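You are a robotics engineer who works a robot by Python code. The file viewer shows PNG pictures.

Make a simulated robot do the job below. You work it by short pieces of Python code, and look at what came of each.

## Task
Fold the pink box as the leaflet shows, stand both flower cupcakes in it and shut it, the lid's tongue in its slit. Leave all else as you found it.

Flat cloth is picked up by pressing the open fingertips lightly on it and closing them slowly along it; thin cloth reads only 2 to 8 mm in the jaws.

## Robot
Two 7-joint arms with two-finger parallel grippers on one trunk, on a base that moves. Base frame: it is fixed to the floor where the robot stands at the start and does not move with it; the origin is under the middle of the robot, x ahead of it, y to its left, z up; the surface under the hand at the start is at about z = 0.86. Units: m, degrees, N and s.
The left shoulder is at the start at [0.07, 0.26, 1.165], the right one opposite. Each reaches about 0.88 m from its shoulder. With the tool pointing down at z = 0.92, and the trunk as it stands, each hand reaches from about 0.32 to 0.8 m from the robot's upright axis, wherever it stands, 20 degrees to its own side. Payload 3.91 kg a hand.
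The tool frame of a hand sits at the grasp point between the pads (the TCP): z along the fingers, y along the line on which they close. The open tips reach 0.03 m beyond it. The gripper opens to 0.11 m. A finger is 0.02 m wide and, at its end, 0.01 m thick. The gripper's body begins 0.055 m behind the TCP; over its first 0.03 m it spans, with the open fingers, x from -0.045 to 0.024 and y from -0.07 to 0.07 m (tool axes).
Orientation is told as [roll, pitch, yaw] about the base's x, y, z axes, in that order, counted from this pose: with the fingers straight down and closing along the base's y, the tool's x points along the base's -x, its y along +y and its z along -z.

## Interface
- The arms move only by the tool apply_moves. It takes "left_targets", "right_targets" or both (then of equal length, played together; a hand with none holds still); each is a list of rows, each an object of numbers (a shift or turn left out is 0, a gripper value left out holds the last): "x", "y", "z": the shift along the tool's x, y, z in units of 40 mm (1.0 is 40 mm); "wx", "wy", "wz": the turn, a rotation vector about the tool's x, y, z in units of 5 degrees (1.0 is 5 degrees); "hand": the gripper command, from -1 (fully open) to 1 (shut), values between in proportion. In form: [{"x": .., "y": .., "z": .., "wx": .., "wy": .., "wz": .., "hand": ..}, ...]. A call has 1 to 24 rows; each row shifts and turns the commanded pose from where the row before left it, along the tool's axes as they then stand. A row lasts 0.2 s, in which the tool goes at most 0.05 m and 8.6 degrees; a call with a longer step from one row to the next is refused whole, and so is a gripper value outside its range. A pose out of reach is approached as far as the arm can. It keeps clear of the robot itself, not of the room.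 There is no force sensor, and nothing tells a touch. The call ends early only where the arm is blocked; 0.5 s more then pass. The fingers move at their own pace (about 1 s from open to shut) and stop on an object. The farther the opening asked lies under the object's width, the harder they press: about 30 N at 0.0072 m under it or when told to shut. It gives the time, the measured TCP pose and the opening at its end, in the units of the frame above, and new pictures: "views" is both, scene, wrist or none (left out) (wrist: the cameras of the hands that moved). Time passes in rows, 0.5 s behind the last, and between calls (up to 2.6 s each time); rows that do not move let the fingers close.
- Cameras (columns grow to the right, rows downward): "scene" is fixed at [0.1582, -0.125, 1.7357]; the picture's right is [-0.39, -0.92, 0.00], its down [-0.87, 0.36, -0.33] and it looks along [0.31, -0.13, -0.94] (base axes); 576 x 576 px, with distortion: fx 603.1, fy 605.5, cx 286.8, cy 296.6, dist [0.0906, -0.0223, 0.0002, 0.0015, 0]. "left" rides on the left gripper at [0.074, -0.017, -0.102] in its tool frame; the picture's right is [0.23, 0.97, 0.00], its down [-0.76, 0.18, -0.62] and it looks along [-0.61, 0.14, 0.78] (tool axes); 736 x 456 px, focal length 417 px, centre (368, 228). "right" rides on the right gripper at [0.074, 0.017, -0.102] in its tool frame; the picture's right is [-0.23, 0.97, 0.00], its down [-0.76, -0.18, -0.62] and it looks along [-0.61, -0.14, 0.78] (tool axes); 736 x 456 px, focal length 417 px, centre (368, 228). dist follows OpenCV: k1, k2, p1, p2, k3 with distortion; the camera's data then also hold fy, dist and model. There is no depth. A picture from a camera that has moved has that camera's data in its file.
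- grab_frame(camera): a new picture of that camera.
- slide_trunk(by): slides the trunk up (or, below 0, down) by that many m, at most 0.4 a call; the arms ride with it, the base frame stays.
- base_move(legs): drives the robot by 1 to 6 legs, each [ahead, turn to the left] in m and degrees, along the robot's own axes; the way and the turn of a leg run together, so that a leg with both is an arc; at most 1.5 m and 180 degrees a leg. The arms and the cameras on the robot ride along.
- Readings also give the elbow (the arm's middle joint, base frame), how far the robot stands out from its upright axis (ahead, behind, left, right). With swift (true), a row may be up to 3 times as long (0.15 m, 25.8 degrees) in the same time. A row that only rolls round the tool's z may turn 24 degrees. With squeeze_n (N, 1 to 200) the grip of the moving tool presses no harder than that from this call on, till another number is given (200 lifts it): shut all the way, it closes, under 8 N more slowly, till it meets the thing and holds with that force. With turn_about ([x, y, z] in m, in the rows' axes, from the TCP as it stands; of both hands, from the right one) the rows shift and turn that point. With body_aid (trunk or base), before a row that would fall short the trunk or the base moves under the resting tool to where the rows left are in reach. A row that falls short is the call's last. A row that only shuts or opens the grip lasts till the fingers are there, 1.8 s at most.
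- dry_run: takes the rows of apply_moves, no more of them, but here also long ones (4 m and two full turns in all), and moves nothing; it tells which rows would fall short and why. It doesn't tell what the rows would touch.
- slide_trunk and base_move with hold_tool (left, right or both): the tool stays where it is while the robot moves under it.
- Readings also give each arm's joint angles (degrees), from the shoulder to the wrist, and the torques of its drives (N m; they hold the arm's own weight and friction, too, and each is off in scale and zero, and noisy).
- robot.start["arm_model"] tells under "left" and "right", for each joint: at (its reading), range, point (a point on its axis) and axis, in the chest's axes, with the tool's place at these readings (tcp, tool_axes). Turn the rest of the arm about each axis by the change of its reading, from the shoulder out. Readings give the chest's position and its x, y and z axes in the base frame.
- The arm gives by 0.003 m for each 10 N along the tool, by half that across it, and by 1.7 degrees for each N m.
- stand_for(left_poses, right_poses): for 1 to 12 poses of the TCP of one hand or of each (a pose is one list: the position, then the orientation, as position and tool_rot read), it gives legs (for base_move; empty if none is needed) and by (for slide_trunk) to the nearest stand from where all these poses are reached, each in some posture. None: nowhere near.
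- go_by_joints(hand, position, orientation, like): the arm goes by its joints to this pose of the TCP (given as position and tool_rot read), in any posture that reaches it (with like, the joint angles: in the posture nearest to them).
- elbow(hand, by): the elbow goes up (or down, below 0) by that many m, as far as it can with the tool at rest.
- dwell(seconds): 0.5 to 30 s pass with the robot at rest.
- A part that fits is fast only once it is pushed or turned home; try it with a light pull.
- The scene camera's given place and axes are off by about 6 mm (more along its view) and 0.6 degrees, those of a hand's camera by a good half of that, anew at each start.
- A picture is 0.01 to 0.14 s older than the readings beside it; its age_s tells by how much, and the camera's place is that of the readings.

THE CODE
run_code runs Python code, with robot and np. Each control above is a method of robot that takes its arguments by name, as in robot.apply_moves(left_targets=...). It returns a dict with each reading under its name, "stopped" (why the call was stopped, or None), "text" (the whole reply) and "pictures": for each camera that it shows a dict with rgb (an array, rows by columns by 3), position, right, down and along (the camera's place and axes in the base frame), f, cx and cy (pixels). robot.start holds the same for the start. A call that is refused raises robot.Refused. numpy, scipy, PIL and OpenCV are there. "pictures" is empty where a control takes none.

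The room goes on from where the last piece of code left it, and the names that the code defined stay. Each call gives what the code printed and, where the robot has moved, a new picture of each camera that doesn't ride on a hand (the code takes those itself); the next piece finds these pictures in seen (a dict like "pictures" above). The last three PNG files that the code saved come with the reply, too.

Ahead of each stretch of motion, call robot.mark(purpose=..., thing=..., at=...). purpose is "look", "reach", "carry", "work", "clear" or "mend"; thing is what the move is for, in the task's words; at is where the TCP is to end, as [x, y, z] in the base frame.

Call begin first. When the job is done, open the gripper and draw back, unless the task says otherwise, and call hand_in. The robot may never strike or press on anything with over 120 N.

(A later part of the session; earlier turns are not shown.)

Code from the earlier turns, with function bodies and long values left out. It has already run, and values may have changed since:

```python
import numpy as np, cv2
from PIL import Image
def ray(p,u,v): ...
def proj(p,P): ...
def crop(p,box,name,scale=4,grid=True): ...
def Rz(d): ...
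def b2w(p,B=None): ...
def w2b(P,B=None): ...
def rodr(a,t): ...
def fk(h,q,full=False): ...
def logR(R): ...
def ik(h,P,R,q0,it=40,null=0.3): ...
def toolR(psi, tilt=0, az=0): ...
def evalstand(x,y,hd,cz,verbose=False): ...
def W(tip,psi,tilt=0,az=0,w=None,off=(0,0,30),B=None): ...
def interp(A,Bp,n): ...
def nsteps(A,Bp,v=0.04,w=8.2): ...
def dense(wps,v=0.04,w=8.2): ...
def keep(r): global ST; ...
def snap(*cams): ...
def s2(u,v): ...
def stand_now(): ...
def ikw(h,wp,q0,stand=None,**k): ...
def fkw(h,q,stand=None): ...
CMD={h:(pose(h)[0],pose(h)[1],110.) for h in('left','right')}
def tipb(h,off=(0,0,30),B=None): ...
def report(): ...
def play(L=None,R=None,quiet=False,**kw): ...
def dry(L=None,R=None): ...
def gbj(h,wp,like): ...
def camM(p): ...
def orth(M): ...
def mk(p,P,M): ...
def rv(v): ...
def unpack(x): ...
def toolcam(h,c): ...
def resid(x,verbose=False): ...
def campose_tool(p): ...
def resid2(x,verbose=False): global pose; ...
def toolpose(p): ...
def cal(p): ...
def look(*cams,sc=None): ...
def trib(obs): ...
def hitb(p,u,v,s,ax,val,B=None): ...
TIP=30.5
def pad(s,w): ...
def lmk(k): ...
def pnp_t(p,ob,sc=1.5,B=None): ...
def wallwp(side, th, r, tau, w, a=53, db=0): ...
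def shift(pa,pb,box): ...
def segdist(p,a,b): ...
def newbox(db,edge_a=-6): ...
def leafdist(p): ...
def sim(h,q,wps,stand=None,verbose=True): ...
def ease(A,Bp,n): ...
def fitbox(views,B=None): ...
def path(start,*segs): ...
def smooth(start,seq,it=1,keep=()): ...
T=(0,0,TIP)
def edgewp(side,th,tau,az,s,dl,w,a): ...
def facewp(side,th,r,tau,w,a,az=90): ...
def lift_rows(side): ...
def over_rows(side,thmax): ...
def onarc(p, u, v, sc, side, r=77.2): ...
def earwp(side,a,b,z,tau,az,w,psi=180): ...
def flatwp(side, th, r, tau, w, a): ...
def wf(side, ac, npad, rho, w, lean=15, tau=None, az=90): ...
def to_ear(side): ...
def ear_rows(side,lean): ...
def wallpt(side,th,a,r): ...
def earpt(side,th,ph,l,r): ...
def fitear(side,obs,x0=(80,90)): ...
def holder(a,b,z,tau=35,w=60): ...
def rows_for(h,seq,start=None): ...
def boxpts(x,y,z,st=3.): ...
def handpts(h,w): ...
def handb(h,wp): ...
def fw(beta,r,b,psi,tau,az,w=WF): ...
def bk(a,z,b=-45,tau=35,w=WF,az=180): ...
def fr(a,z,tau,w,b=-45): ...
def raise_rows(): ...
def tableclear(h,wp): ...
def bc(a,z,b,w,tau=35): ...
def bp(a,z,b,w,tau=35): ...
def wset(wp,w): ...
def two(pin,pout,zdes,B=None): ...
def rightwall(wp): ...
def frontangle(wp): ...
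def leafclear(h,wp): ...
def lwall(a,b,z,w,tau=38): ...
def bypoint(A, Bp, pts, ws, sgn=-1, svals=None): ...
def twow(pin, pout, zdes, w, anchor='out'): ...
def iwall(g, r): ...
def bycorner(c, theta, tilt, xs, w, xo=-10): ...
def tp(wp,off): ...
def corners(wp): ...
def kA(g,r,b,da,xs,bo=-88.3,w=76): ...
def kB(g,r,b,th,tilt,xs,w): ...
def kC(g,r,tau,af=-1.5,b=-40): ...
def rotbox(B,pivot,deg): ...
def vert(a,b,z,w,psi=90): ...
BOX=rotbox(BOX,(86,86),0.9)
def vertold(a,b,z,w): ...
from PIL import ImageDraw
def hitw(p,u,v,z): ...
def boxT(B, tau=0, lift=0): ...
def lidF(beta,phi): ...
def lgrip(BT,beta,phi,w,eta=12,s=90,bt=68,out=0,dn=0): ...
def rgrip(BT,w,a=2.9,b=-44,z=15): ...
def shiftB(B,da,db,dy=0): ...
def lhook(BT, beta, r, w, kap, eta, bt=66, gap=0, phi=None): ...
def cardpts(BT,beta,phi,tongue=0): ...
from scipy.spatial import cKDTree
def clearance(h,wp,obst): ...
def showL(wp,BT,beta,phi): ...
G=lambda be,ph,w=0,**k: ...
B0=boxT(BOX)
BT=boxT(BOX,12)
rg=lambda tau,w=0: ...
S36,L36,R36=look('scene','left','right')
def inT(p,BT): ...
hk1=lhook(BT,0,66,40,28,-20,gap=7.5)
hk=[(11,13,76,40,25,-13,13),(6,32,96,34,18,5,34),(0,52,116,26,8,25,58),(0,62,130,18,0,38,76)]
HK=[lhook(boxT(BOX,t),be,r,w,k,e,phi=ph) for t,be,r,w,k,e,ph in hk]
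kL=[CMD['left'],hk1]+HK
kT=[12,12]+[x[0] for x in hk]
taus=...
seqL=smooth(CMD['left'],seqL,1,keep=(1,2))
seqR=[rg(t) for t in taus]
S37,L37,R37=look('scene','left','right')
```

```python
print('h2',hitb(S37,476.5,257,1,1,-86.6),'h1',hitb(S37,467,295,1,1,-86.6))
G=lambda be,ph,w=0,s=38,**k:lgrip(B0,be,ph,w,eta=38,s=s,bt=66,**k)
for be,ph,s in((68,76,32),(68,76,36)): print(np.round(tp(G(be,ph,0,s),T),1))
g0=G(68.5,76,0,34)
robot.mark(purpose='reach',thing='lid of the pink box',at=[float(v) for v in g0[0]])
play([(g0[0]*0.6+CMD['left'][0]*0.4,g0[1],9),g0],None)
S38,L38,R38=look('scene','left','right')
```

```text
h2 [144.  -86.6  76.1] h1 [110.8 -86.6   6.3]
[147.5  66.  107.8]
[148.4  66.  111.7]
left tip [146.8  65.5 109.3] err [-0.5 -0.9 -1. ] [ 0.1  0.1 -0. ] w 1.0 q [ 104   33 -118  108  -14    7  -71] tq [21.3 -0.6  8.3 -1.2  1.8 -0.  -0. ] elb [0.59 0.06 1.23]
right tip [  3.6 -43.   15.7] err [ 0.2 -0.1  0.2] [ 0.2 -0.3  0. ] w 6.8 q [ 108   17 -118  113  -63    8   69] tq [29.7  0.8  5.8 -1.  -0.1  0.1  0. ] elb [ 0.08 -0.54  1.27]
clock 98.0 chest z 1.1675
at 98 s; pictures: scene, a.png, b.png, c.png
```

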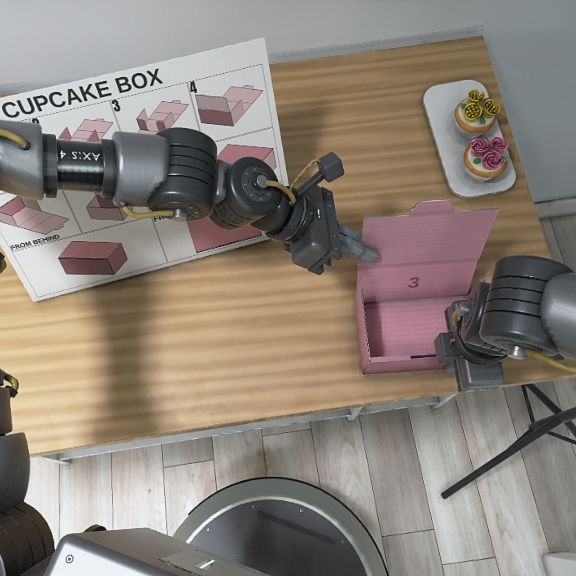

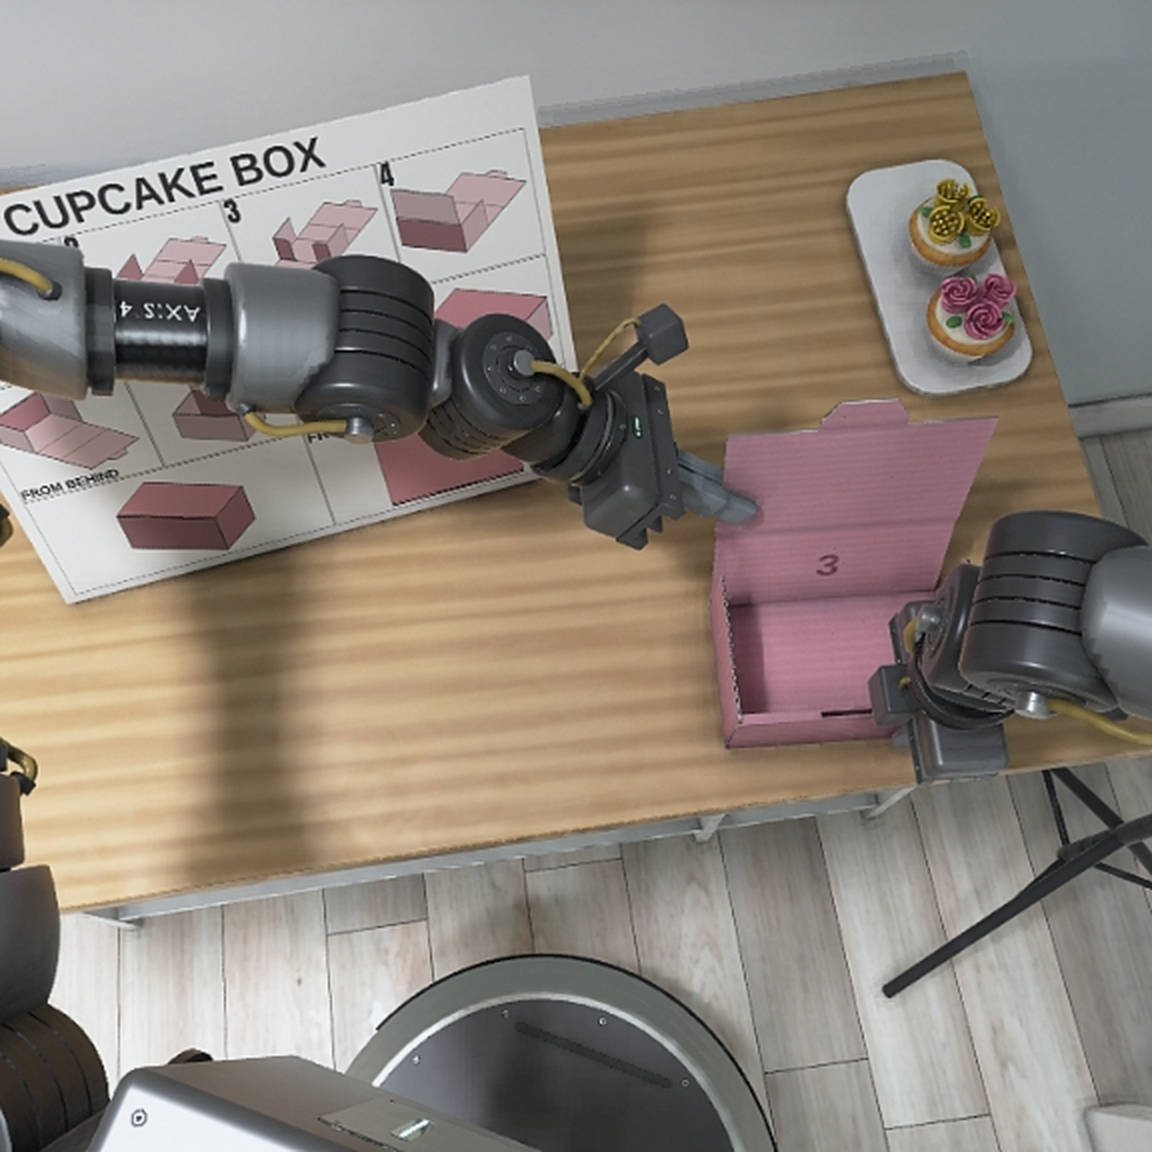

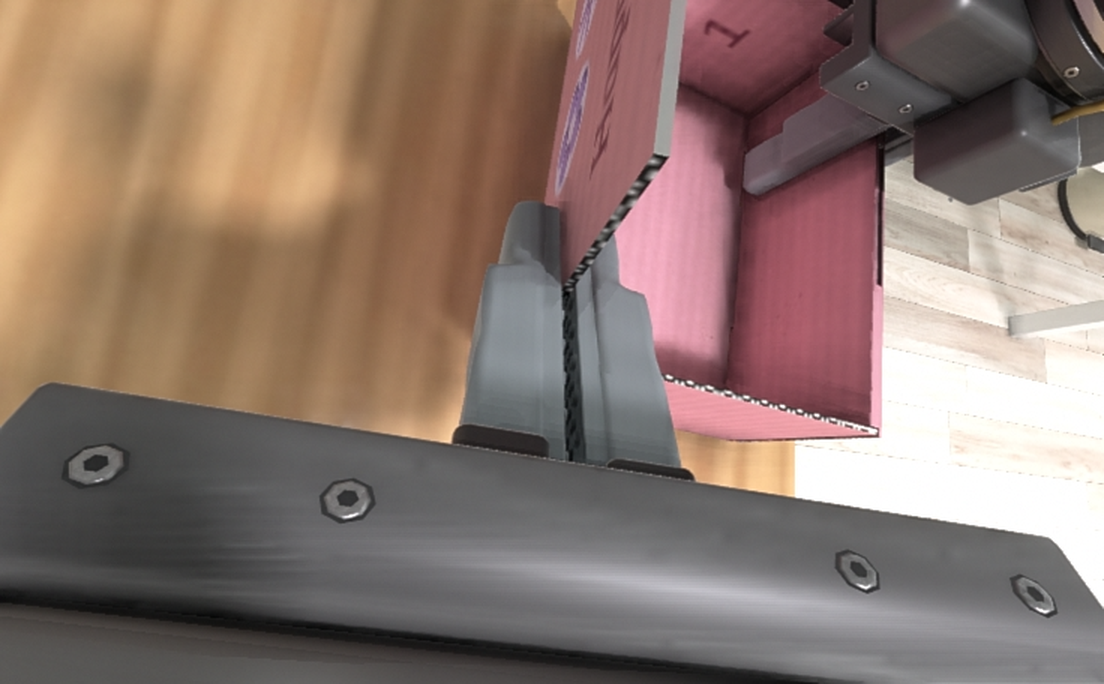

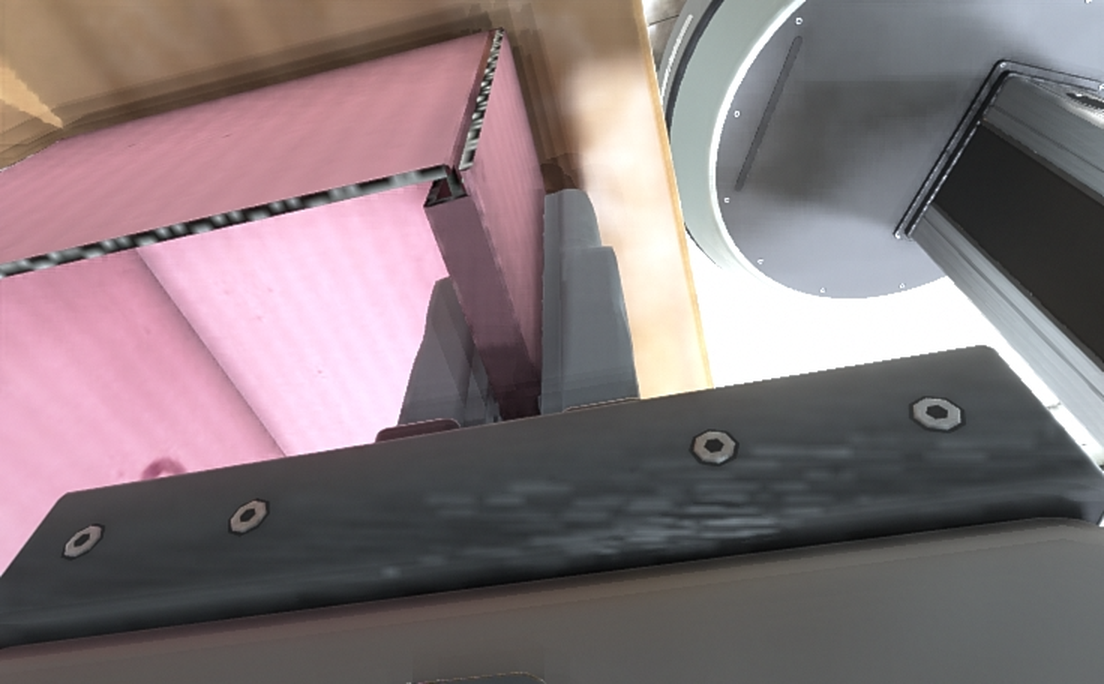

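```python
eL=hitb(L38,661,156,1.5,1,86.6);print('end L',eL,'edge',hitb(L38,570,286,1.5,1,86.6))
print('scene end',hitb(S38,729,436,2,1,86.6),hitb(S38,997,416,2,1,-86.6),'h2',hitb(S38,950,520,2,1,-86.6),'h1',hitb(S38,934,590,2,1,-86.6))
print(trib([(L38,661,156,1.5),(S38,729,436,2)]))
tipL=np.array([146.8,109.3]);d=eL[[0,2]]-tipL;print('tip to end',np.linalg.norm(d),np.degrees(np.arctan2(d[1],d[0])))
crop(S38,(340,180,510,390),'a.png',6)
```

```text
end L [166.6  86.6 185.9] edge [155.3  86.6 141.7]
scene end [162.4  86.6 191.2] [166.3 -86.6 183.9] h2 [143.6 -86.6  67.1] h1 [111.5 -86.6   5.3]
(array([165.7,  85.5, 184.4]), [array([-0. , -0.4]), array([-0.,  0.])])
tip to end 79.11763393833262 75.5070861697579
at 98 s; pictures: a.png
```

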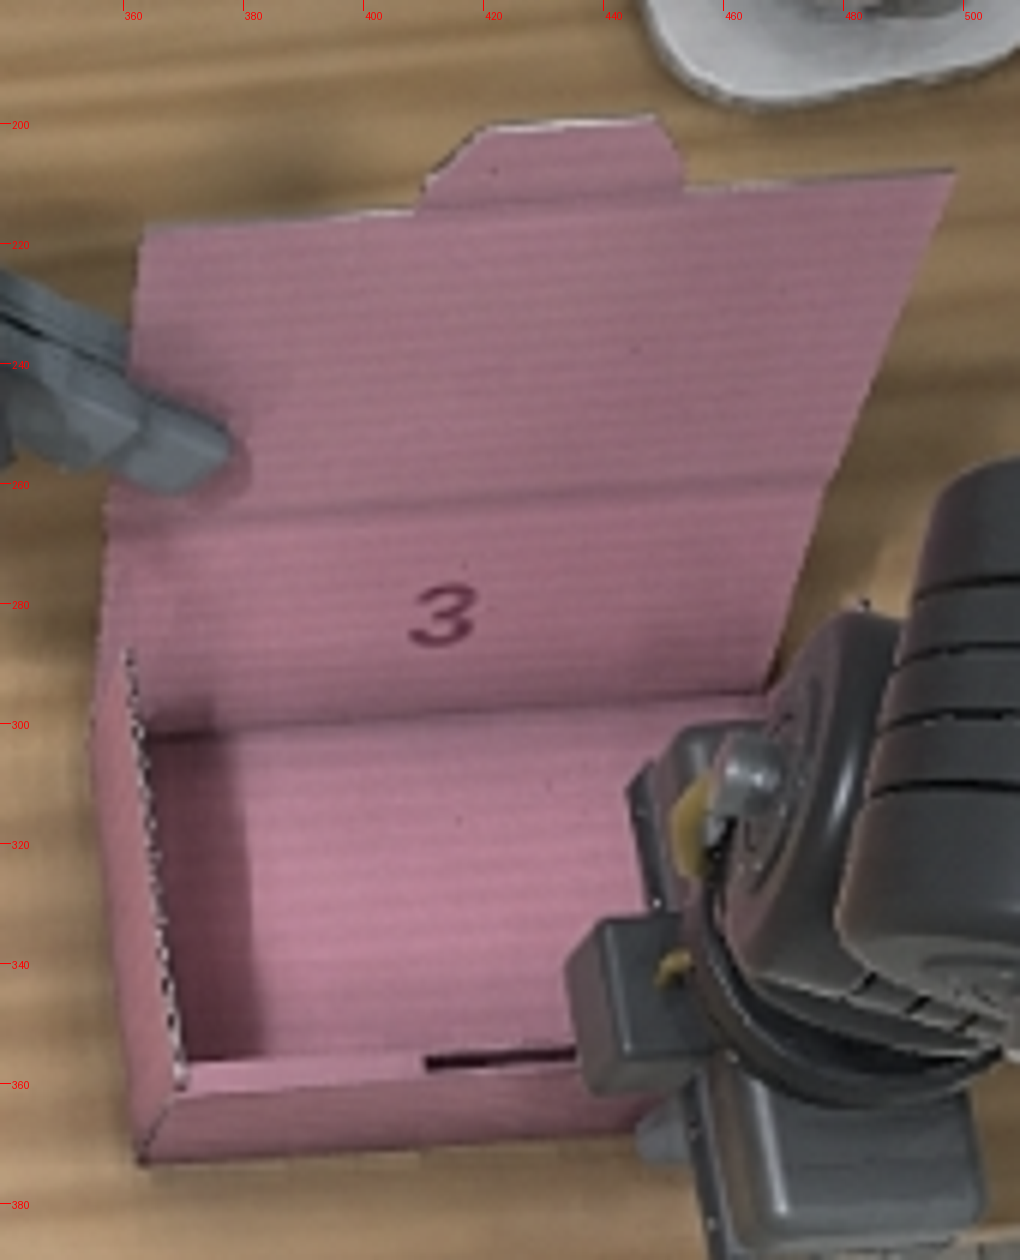

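```python
def hitplane(p,u,v,pt,ang):
    o,d=ray(p,u,v);o=w2b(o)*1000;d=d@Rz(BOX['yaw']);n=np.array([-np.sin(np.radians(ang)),0,np.cos(np.radians(ang))])
    return np.round(o+d*((np.array([pt[0],0,pt[1]])-o)@n)/(d@n),1)
for uv in [(357.3,267.5),(400,264.5),(450,261.5),(477,259.7),(364,217.5),(498.5,207.5),(430,212.5),(421,201),(448,199),(409,214),(453,209.5)]: print(uv,hitplane(S38,*uv,(146.2,109.3),75.7))
```

```text
(357.3, 267.5) [139.   86.5  81. ]
(400, 264.5) [139.  25.  81.]
(450, 261.5) [138.6 -46.9  79.6]
(477, 259.7) [138.6 -85.4  79.3]
(364, 217.5) [165.6  85.9 185.5]
(498.5, 207.5) [165.7 -86.2 185.7]
(430, 212.5) [165.7   1.1 185.9]
(421, 201) [171.4  16.4 208.2]
(448, 199) [171.4 -17.3 208.2]
(409, 214) [165.7  28.  186. ]
(453, 209.5) [166.3 -27.8 188.4]
at 98 s; pictures: none, as the robot has not moved
```

```python
H1=108.0;LB=80.0;LL=107.8
G=lambda be,ph,w=0,s=31,**k:lgrip(B0,be,ph,w,eta=38,s=s,bt=66,**k)
ang=[(74,80),(81,84),(86,87),(88,89),(84,94),(74,101),(62,108),(49,115),(36,122),(24,128),(14,134),(9,138),(8,139),(12,134),(19,126),(26,118),(31,110),(35,104),(36,100)]
seqL=[G(*x) for x in ang];seqL[0]=G(74,80,s=33)
RH={'rh':np.vstack([CMD['right'][0]+v/1000@CMD['right'][1].T for v in handpts('right',7).values()])}
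for x,wp in zip(ang,seqL):
    cp=cardpts(B0,*x);dR=min(cKDTree(RH['rh']).query(cp[k])[0].min() for k in('lid','tongue'))
    print(x,np.round(tp(wp,T)),tableclear('left',wp),leafclear('left',wp),clearance('left',wp,{'walls':cp['walls'],'back':cp['back'],'rh':RH['rh']}),'lid-right hand',round(dR*1000))
dry(seqL,None)
```

```text
(74, 80) [136.  66. 110.] (np.float64(101.2), 'f-') (107, 'body') {} lid-right hand 72
(81, 84) [124.  66. 111.] (np.float64(102.0), 'f-') (121, 'body') {} lid-right hand 61
(86, 87) [115.  66. 112.] (np.float64(103.3), 'f-') (131, 'body') {} lid-right hand 53
(88, 89) [111.  66. 112.] (np.float64(103.7), 'f-') (137, 'body') {} lid-right hand 50
(84, 94) [114.  66. 111.] (np.float64(102.9), 'f+') (139, 'body') {} lid-right hand 49
(74, 101) [124.  66. 108.] (np.float64(99.0), 'f+') (137, 'body') {} lid-right hand 52
(62, 108) [136.  66. 101.] (np.float64(91.2), 'f+') (131, 'body') {} lid-right hand 53
(49, 115) [147.  66.  89.] (np.float64(79.1), 'f+') (124, 'body') {} lid-right hand 48
(36, 122) [156.  66.  74.] (np.float64(63.7), 'f+') (116, 'body') {} lid-right hand 43
(24, 128) [162.  66.  58.] (np.float64(46.9), 'f+') (106, 'box') {} lid-right hand 40
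(14, 134) [164.  66.  42.] (np.float64(26.4), 'body') (98, 'box') {} lid-right hand 34
(9, 138) [164.  66.  34.] (np.float64(13.5), 'body') (96, 'box') {'f+/back': 13.2} lid-right hand 29
(8, 139) [164.  66.  32.] (np.float64(10.6), 'body') (95, 'box') {'f+/back': 12.4} lid-right hand 28
(12, 134) [165.  66.  40.] (np.float64(23.7), 'body') (97, 'box') {} lid-right hand 35
(19, 126) [165.  66.  52.] (np.float64(41.2), 'f+') (99, 'box') {} lid-right hand 46
(26, 118) [165.  66.  63.] (np.float64(52.9), 'f+') (99, 'body') {} lid-right hand 58
(31, 110) [166.  66.  71.] (np.float64(61.3), 'f+') (93, 'body') {} lid-right hand 71
(35, 104) [166.  66.  77.] (np.float64(67.4), 'f+') (90, 'body') {} lid-right hand 82
(36, 100) [167.  66.  78.] (np.float64(69.3), 'f+') (85, 'body') {} lid-right hand 90
every row is in reach
at 98 s; pictures: scene
```

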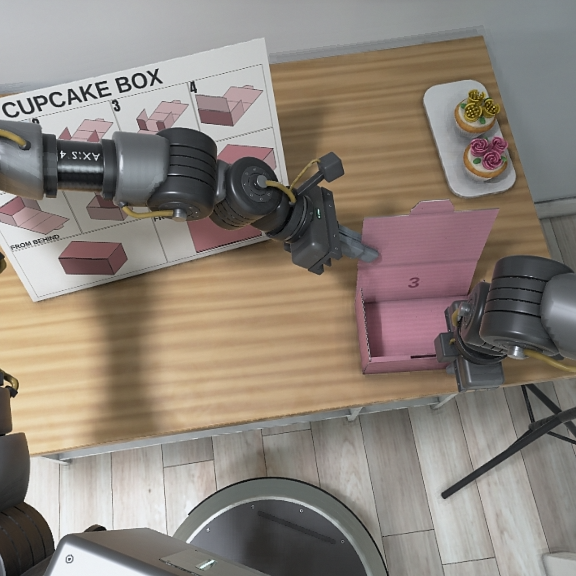

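```python
robot.mark(purpose='work',thing='back wall and lid of the pink box',at=[float(v) for v in seqL[12][0]])
play(seqL[:13],None)
S39,L39,R39=look('scene','left','right')
```

```text
left tip [166.5  66.4  33.1] err [2.8 0.  0.4] [-0.3 -0.5  0.1] w 1.0 q [  86   28 -126  119   21  -53 -150] tq [18.  -2.1  6.6  2.5  1.3  0.5 -0. ] elb [0.59 0.03 1.12]
right tip [  1.3 -44.2  14.8] err [-1.9 -1.2 -0.7] [-0.   0.2  0.1] w 6.8 q [ 109   17 -119  113  -62    9   69] tq [30.5 -1.1  7.3 -1.4  1.  -0.2  0.1] elb [ 0.08 -0.54  1.27]
clock 100.9 chest z 1.1648
at 101 s; pictures: scene, a.png, b.png, c.png
```

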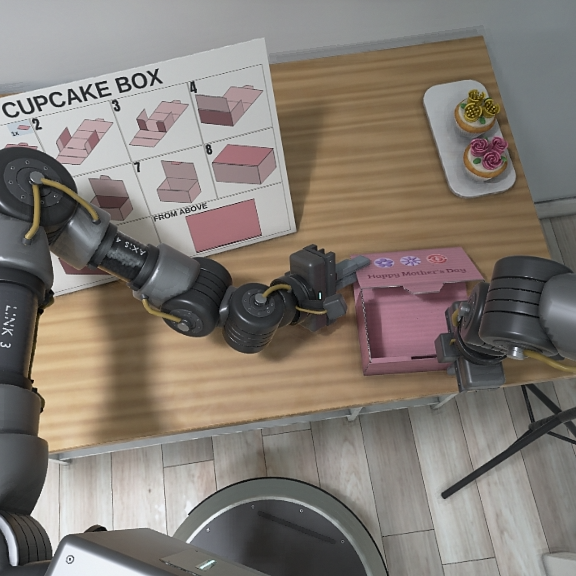

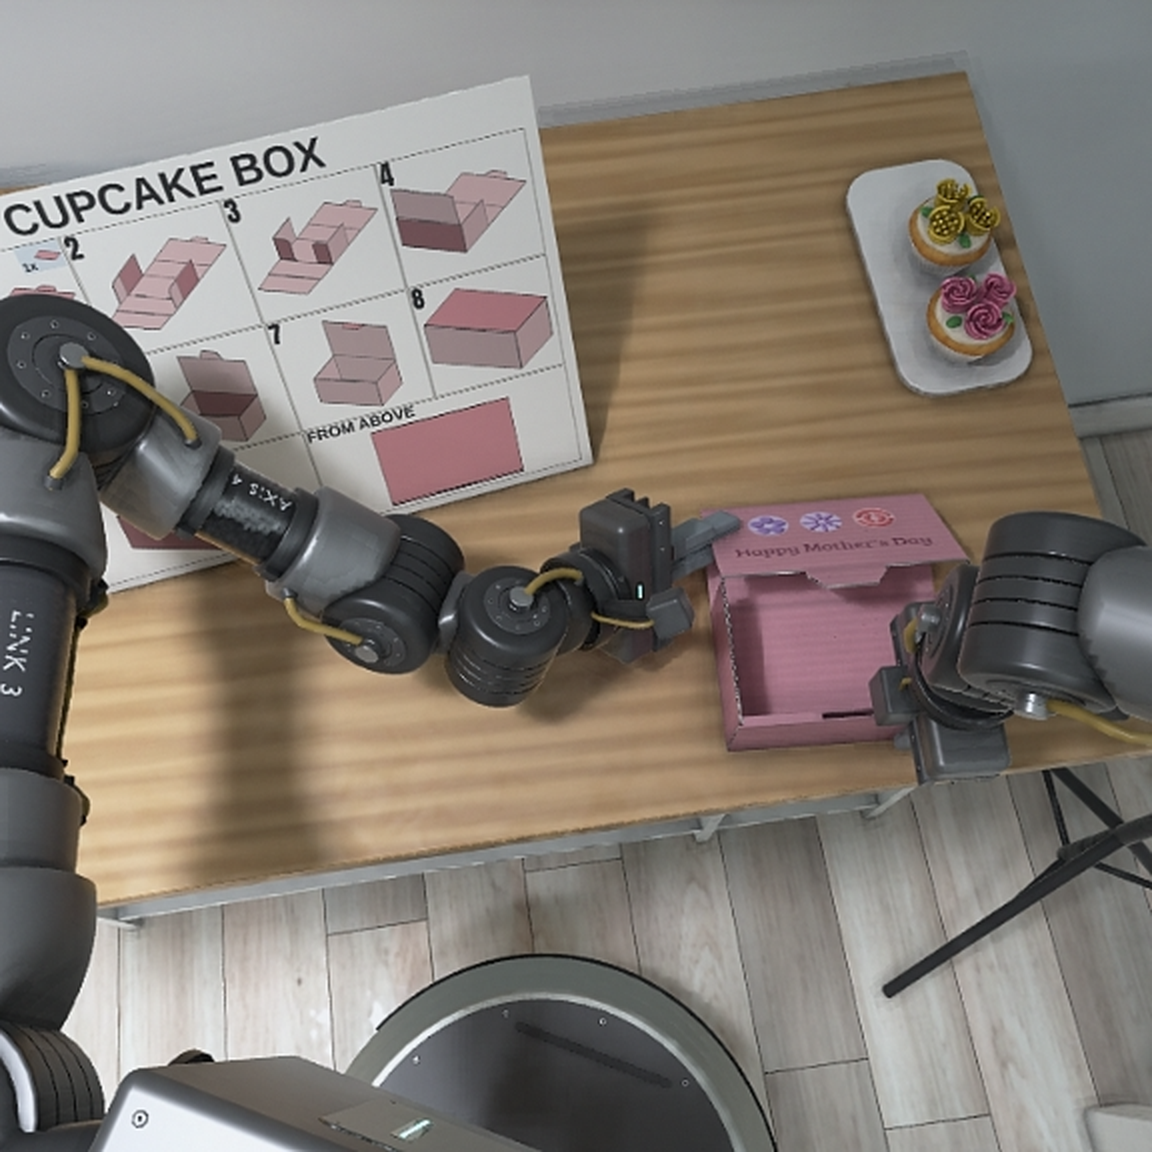

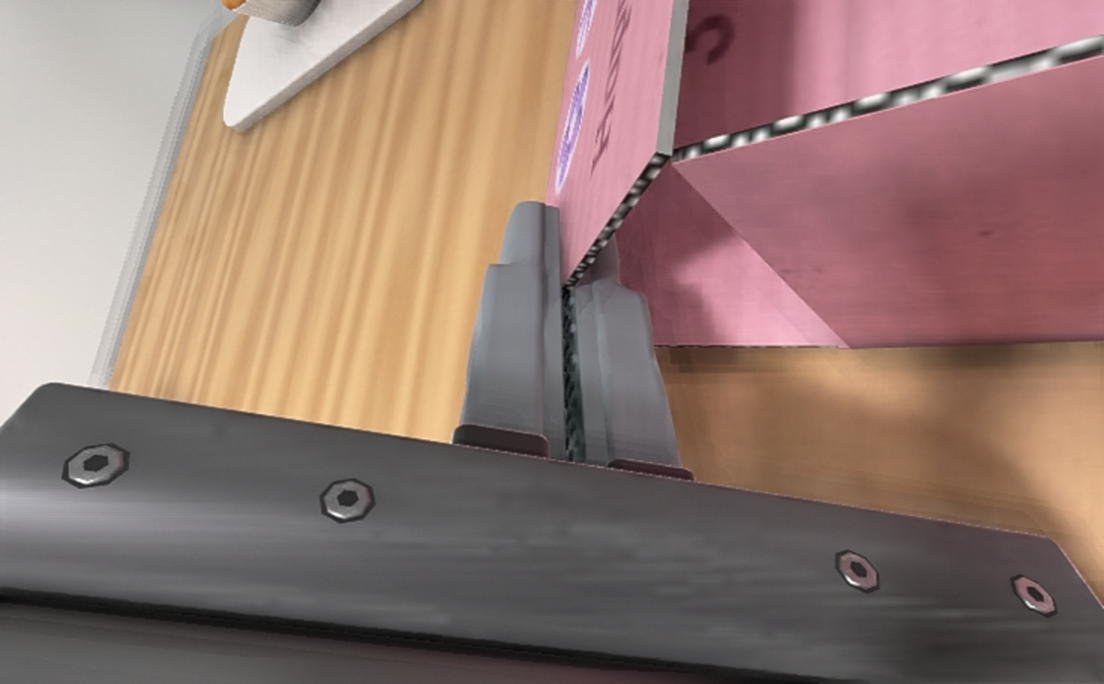

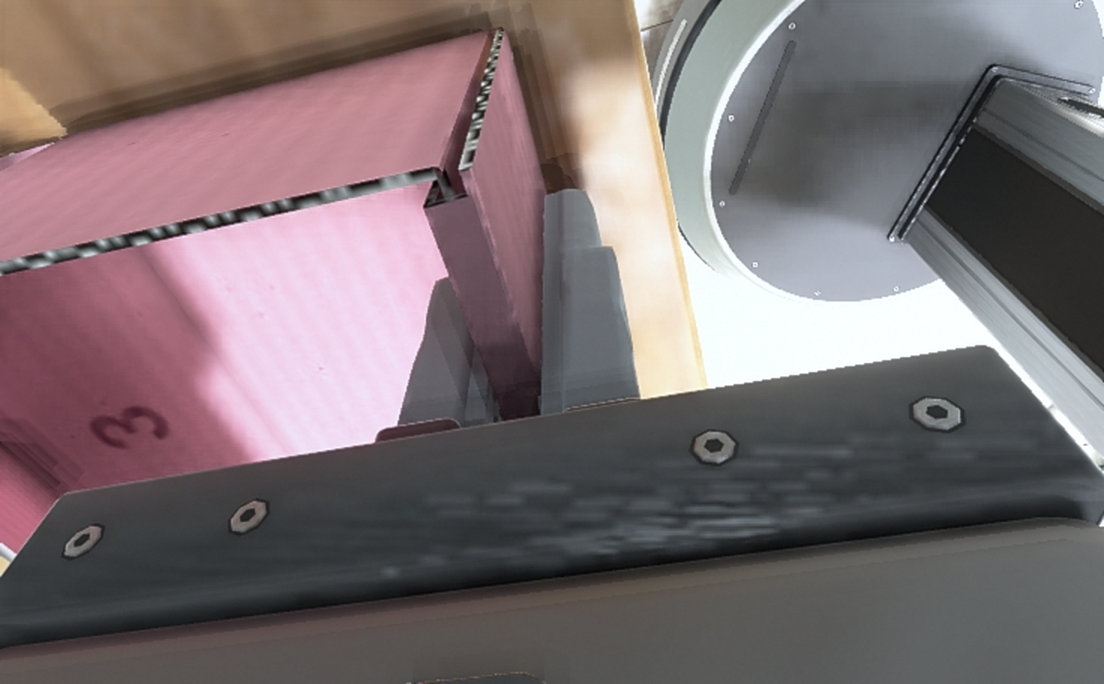

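```python
H1=109.0;LB=81.5
G=lambda be,ph,w=0,s=30.5,**k:lgrip(B0,be,ph,w,eta=38,s=s,bt=66,**k)
ang=[(12,134),(19,126),(26,118),(31,110),(35,104),(36,100)]
seqL=[G(*x) for x in ang]
PH=100.0;e_=np.array([np.cos(np.radians(PH)),0,np.sin(np.radians(PH))]);n_=np.array([-e_[2],0,e_[0]])
CR=tp(seqL[-1],T)+78.3*e_+[0,0,-0.8];CR[1]=0;print('crease',np.round(CR,1))
def tA(v,u,w=30,b=2,tau=10): return W(CR+v*n_+u*e_+[0,b,0],90,tau,180,w=w,off=(0,w/2,TIP))
r0=CMD['right']
keysR=[vert(3.3,-43,17,18),vert(3.3,-43,50,22),vert(6,-41,92,26),W((38,-32,135),90,3,180,w=30,off=T),W((80,-18,172),90,6,180,w=30,off=T),tA(18,31),tA(-6,31),tA(-14,25),tA(-14,15)]
seqR=[r0]*5+dense([r0]+keysR,0.048,8)
RH=cardpts(B0,36,100)
for wp in seqR[5:]: print(np.round(tp(wp,T)),clearance('right',wp,dict(RH,lh=np.vstack([seqL[-1][0]+v/1000@seqL[-1][1].T for v in handpts('left',1.5).values()]))))
dry(seqL+[seqL[-1]]*(len(seqR)-len(seqL)),seqR)
```

```text
crease [156.   0. 155.]
[  3. -43.  17.] {'f+/walls': 5.7, 'f-/walls': 7.3}
[  3. -43.  50.] {'f+/walls': 7.7, 'f-/walls': 9.3}
[  6. -41.  92.] {'f+/walls': 14.8}
[ 22. -37. 113.] {}
[ 38. -32. 135.] {}
[ 59. -25. 153.] {}
[ 80. -18. 172.] {}
[114.  -8. 178.] {}
[148.   2. 185.] {}
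[171.   2. 189.] {'f+/tongue': 9.2}
[180.   2. 185.] {'f+/tongue': 7.2}
[182.   2. 175.] {'f+/tongue': 4.4}
every row is in reach
at 101 s; pictures: scene
```

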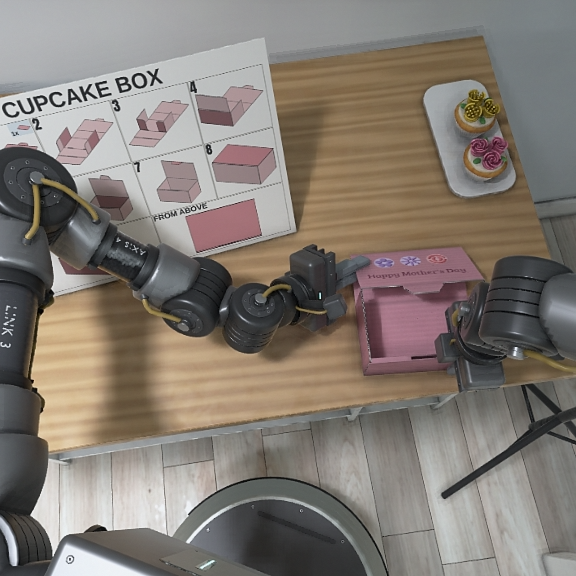

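```python
keysR[4]=W((80,-18,177),90,6,180,w=30,off=T);keysR[5]=tA(18,33)
seqR=[r0]*5+dense([r0]+keysR,0.048,8)
robot.mark(purpose='reach',thing="lid's tongue",at=[float(v) for v in seqR[-1][0]])
play(seqL,seqR)
S40,L40,R40=look('scene','left','right')
```

```text
left tip [169.3  65.9  78.7] err [-0.3 -0.6 -0.1] [0.3 0.  0.2] w 1.0 q [ 102   32 -120  113  -14  -15  -89] tq [20.6 -0.2  7.7 -1.   1.5 -0.2 -0.1] elb [0.59 0.05 1.22]
right tip [180.2   2.7 175.4] err [-1.6  0.7  0.1] [0.1 0.1 0. ] w 29.7 q [ 121   -1 -118   73  -65   30   53] tq [32.6  5.3  4.9 -4.4  0.3 -0.2 -0.1] elb [ 0.14 -0.44  1.35]
clock 104.6 chest z 1.1644
at 105 s; pictures: scene, a.png, b.png, c.png
```

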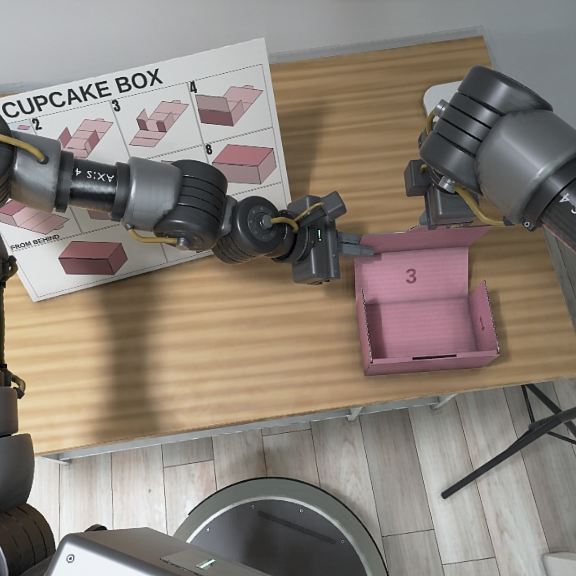

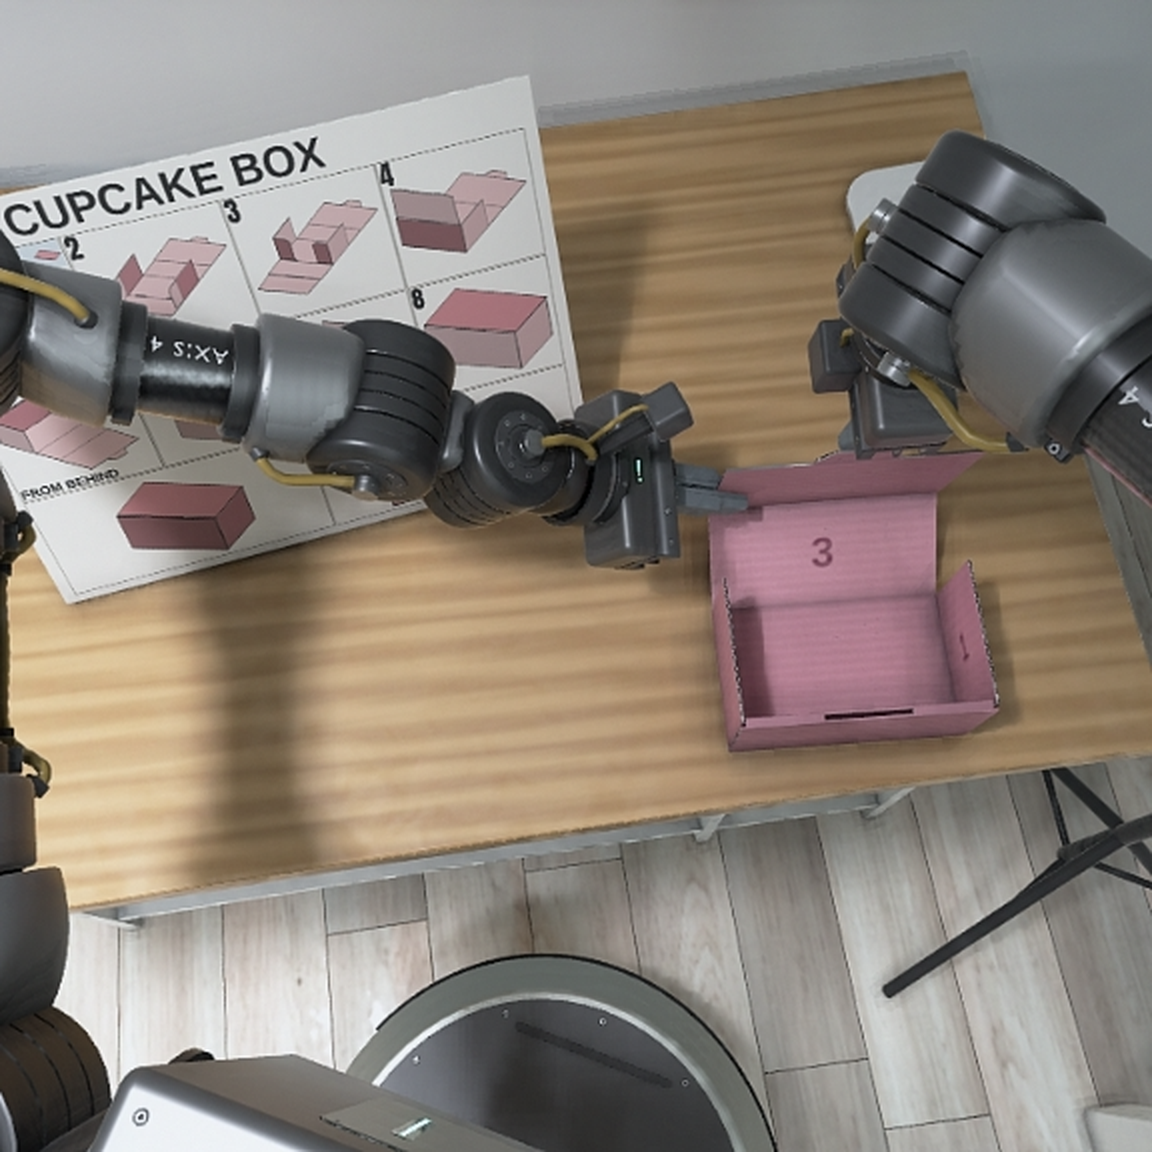

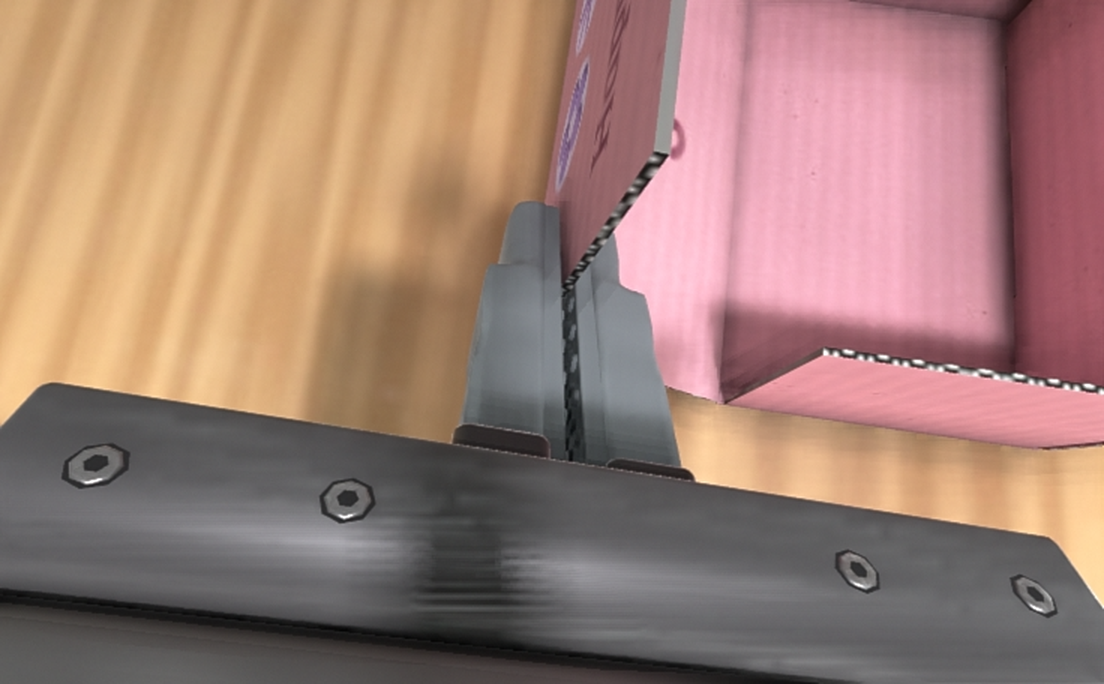

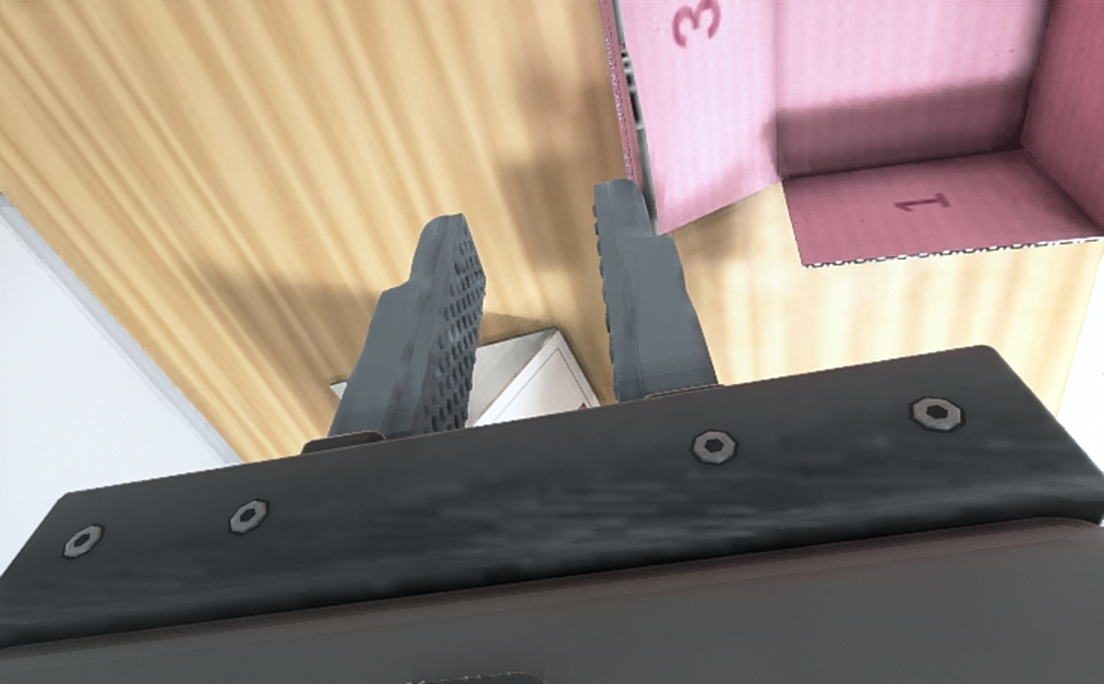

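```python
def overlay(p,box,name,scale,lines,col=(0,255,0)):
    crop(p,box,name,scale);im=Image.open(name);d=ImageDraw.Draw(im)
    for X in lines:
        uv=(proj(p,X)-np.array(box[:2])+0.5)*scale
        for q in uv: d.ellipse([q[0]-3,q[1]-3,q[0]+3,q[1]+3],outline=col)
    im.save(name)
def tb(pts): return b2w(np.array(pts,float)/1000)
pts=[CR+u*e_+[0,b,0] for u,b in((0,-28.5),(6,-28.5),(22,-18),(22,18),(0,-50),(0,-86.6))]
overlay(R40,(370,0,490,180),'a.png',6,[tb(pts)])
overlay(S40,(340,200,510,390),'b.png',6,[tb(pts+[CR+[0,86.6,0]]+[[0,s*86.6,0] for s in(-1,1)]+[[106,s*86.5,77.2] for s in(-1,1)]+[[2.9,s*29.5,79] for s in(-1,1)])])
```

```text
at 105 s; pictures: a.png, b.png
```

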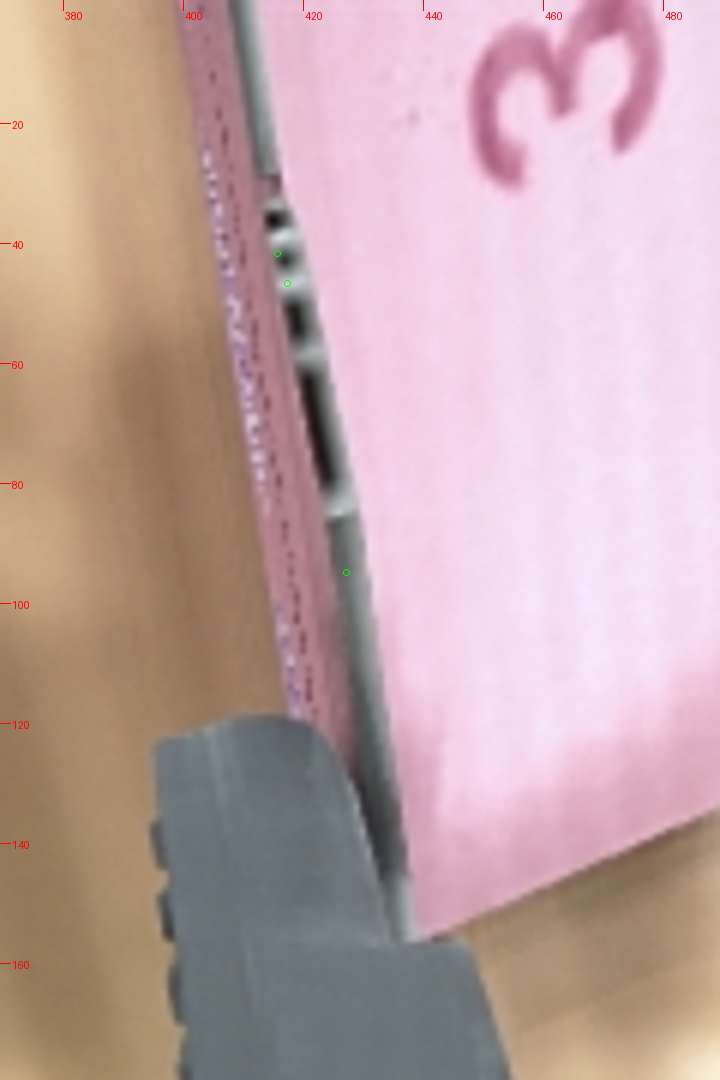

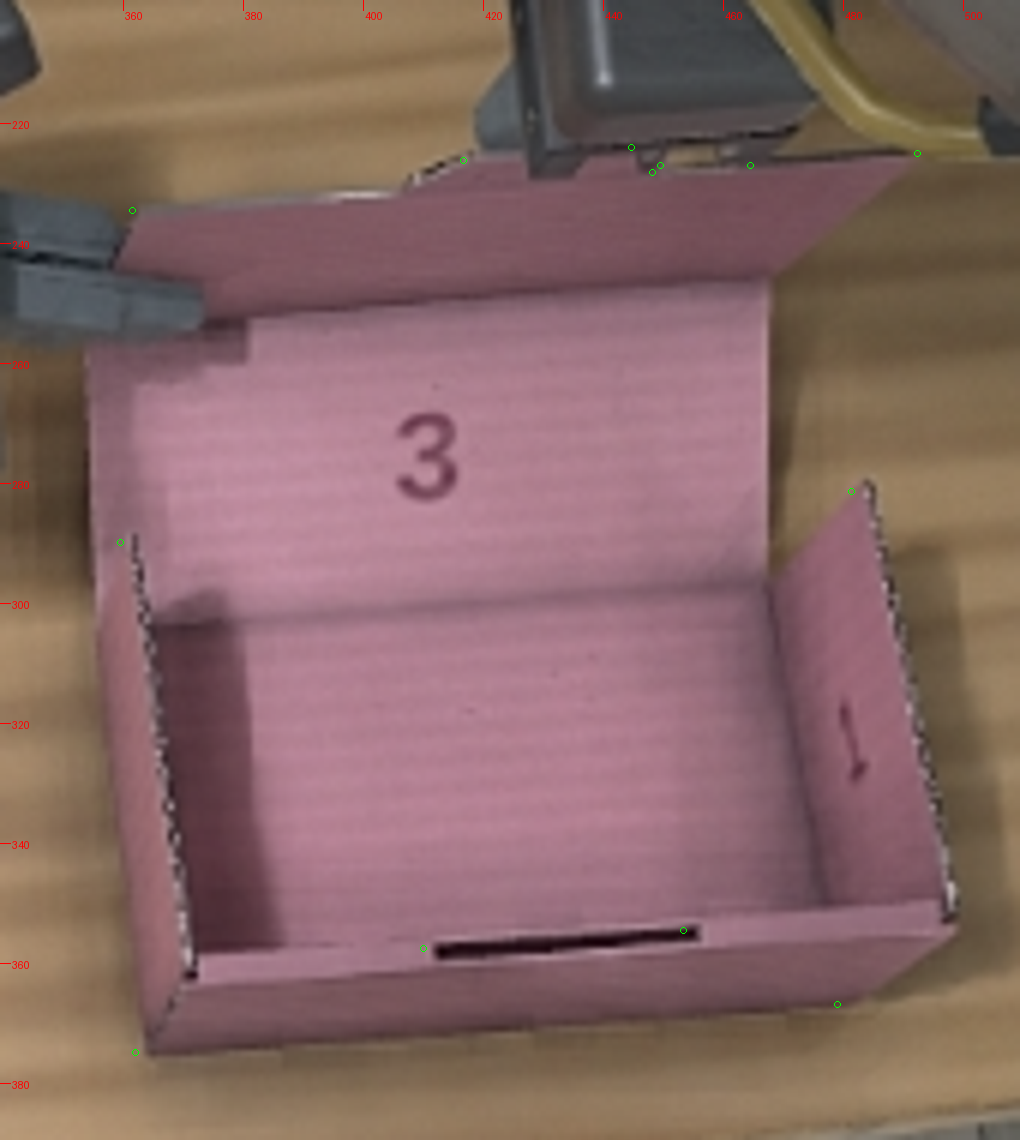

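```python
seqR=[tA(v,u,b=0) for v,u in((-9,13),(-3,12),(3,10.5),(8,8),(12,4),(14.5,-1.5),(15,-7),(15,-12),(15,-15))]
robot.mark(purpose='work',thing="lid's tongue",at=[float(v) for v in seqR[-1][0]])
play(None,seqR)
S41,L41,R41=look('scene','left','right')
```

```text
left tip [169.9  65.7  77.1] err [ 0.1 -0.7 -1.8] [ 0.2 -0.1  0.4] w 1.0 q [ 102   32 -120  113  -14  -15  -90] tq [20.3 -0.   8.5 -0.3  1.7 -0.1 -0.2] elb [0.59 0.05 1.22]
right tip [158.3   0.3 139.9] err [-0.2  0.3 -0.8] [0.1 0.2 0. ] w 30.1 q [ 118    3 -116   82  -64   23   58] tq [33.8  4.7  6.  -3.7  0.2 -0.2  0. ] elb [ 0.13 -0.46  1.33]
clock 106.8 chest z 1.1644
at 107 s; pictures: scene, a.png, b.png, c.png
```

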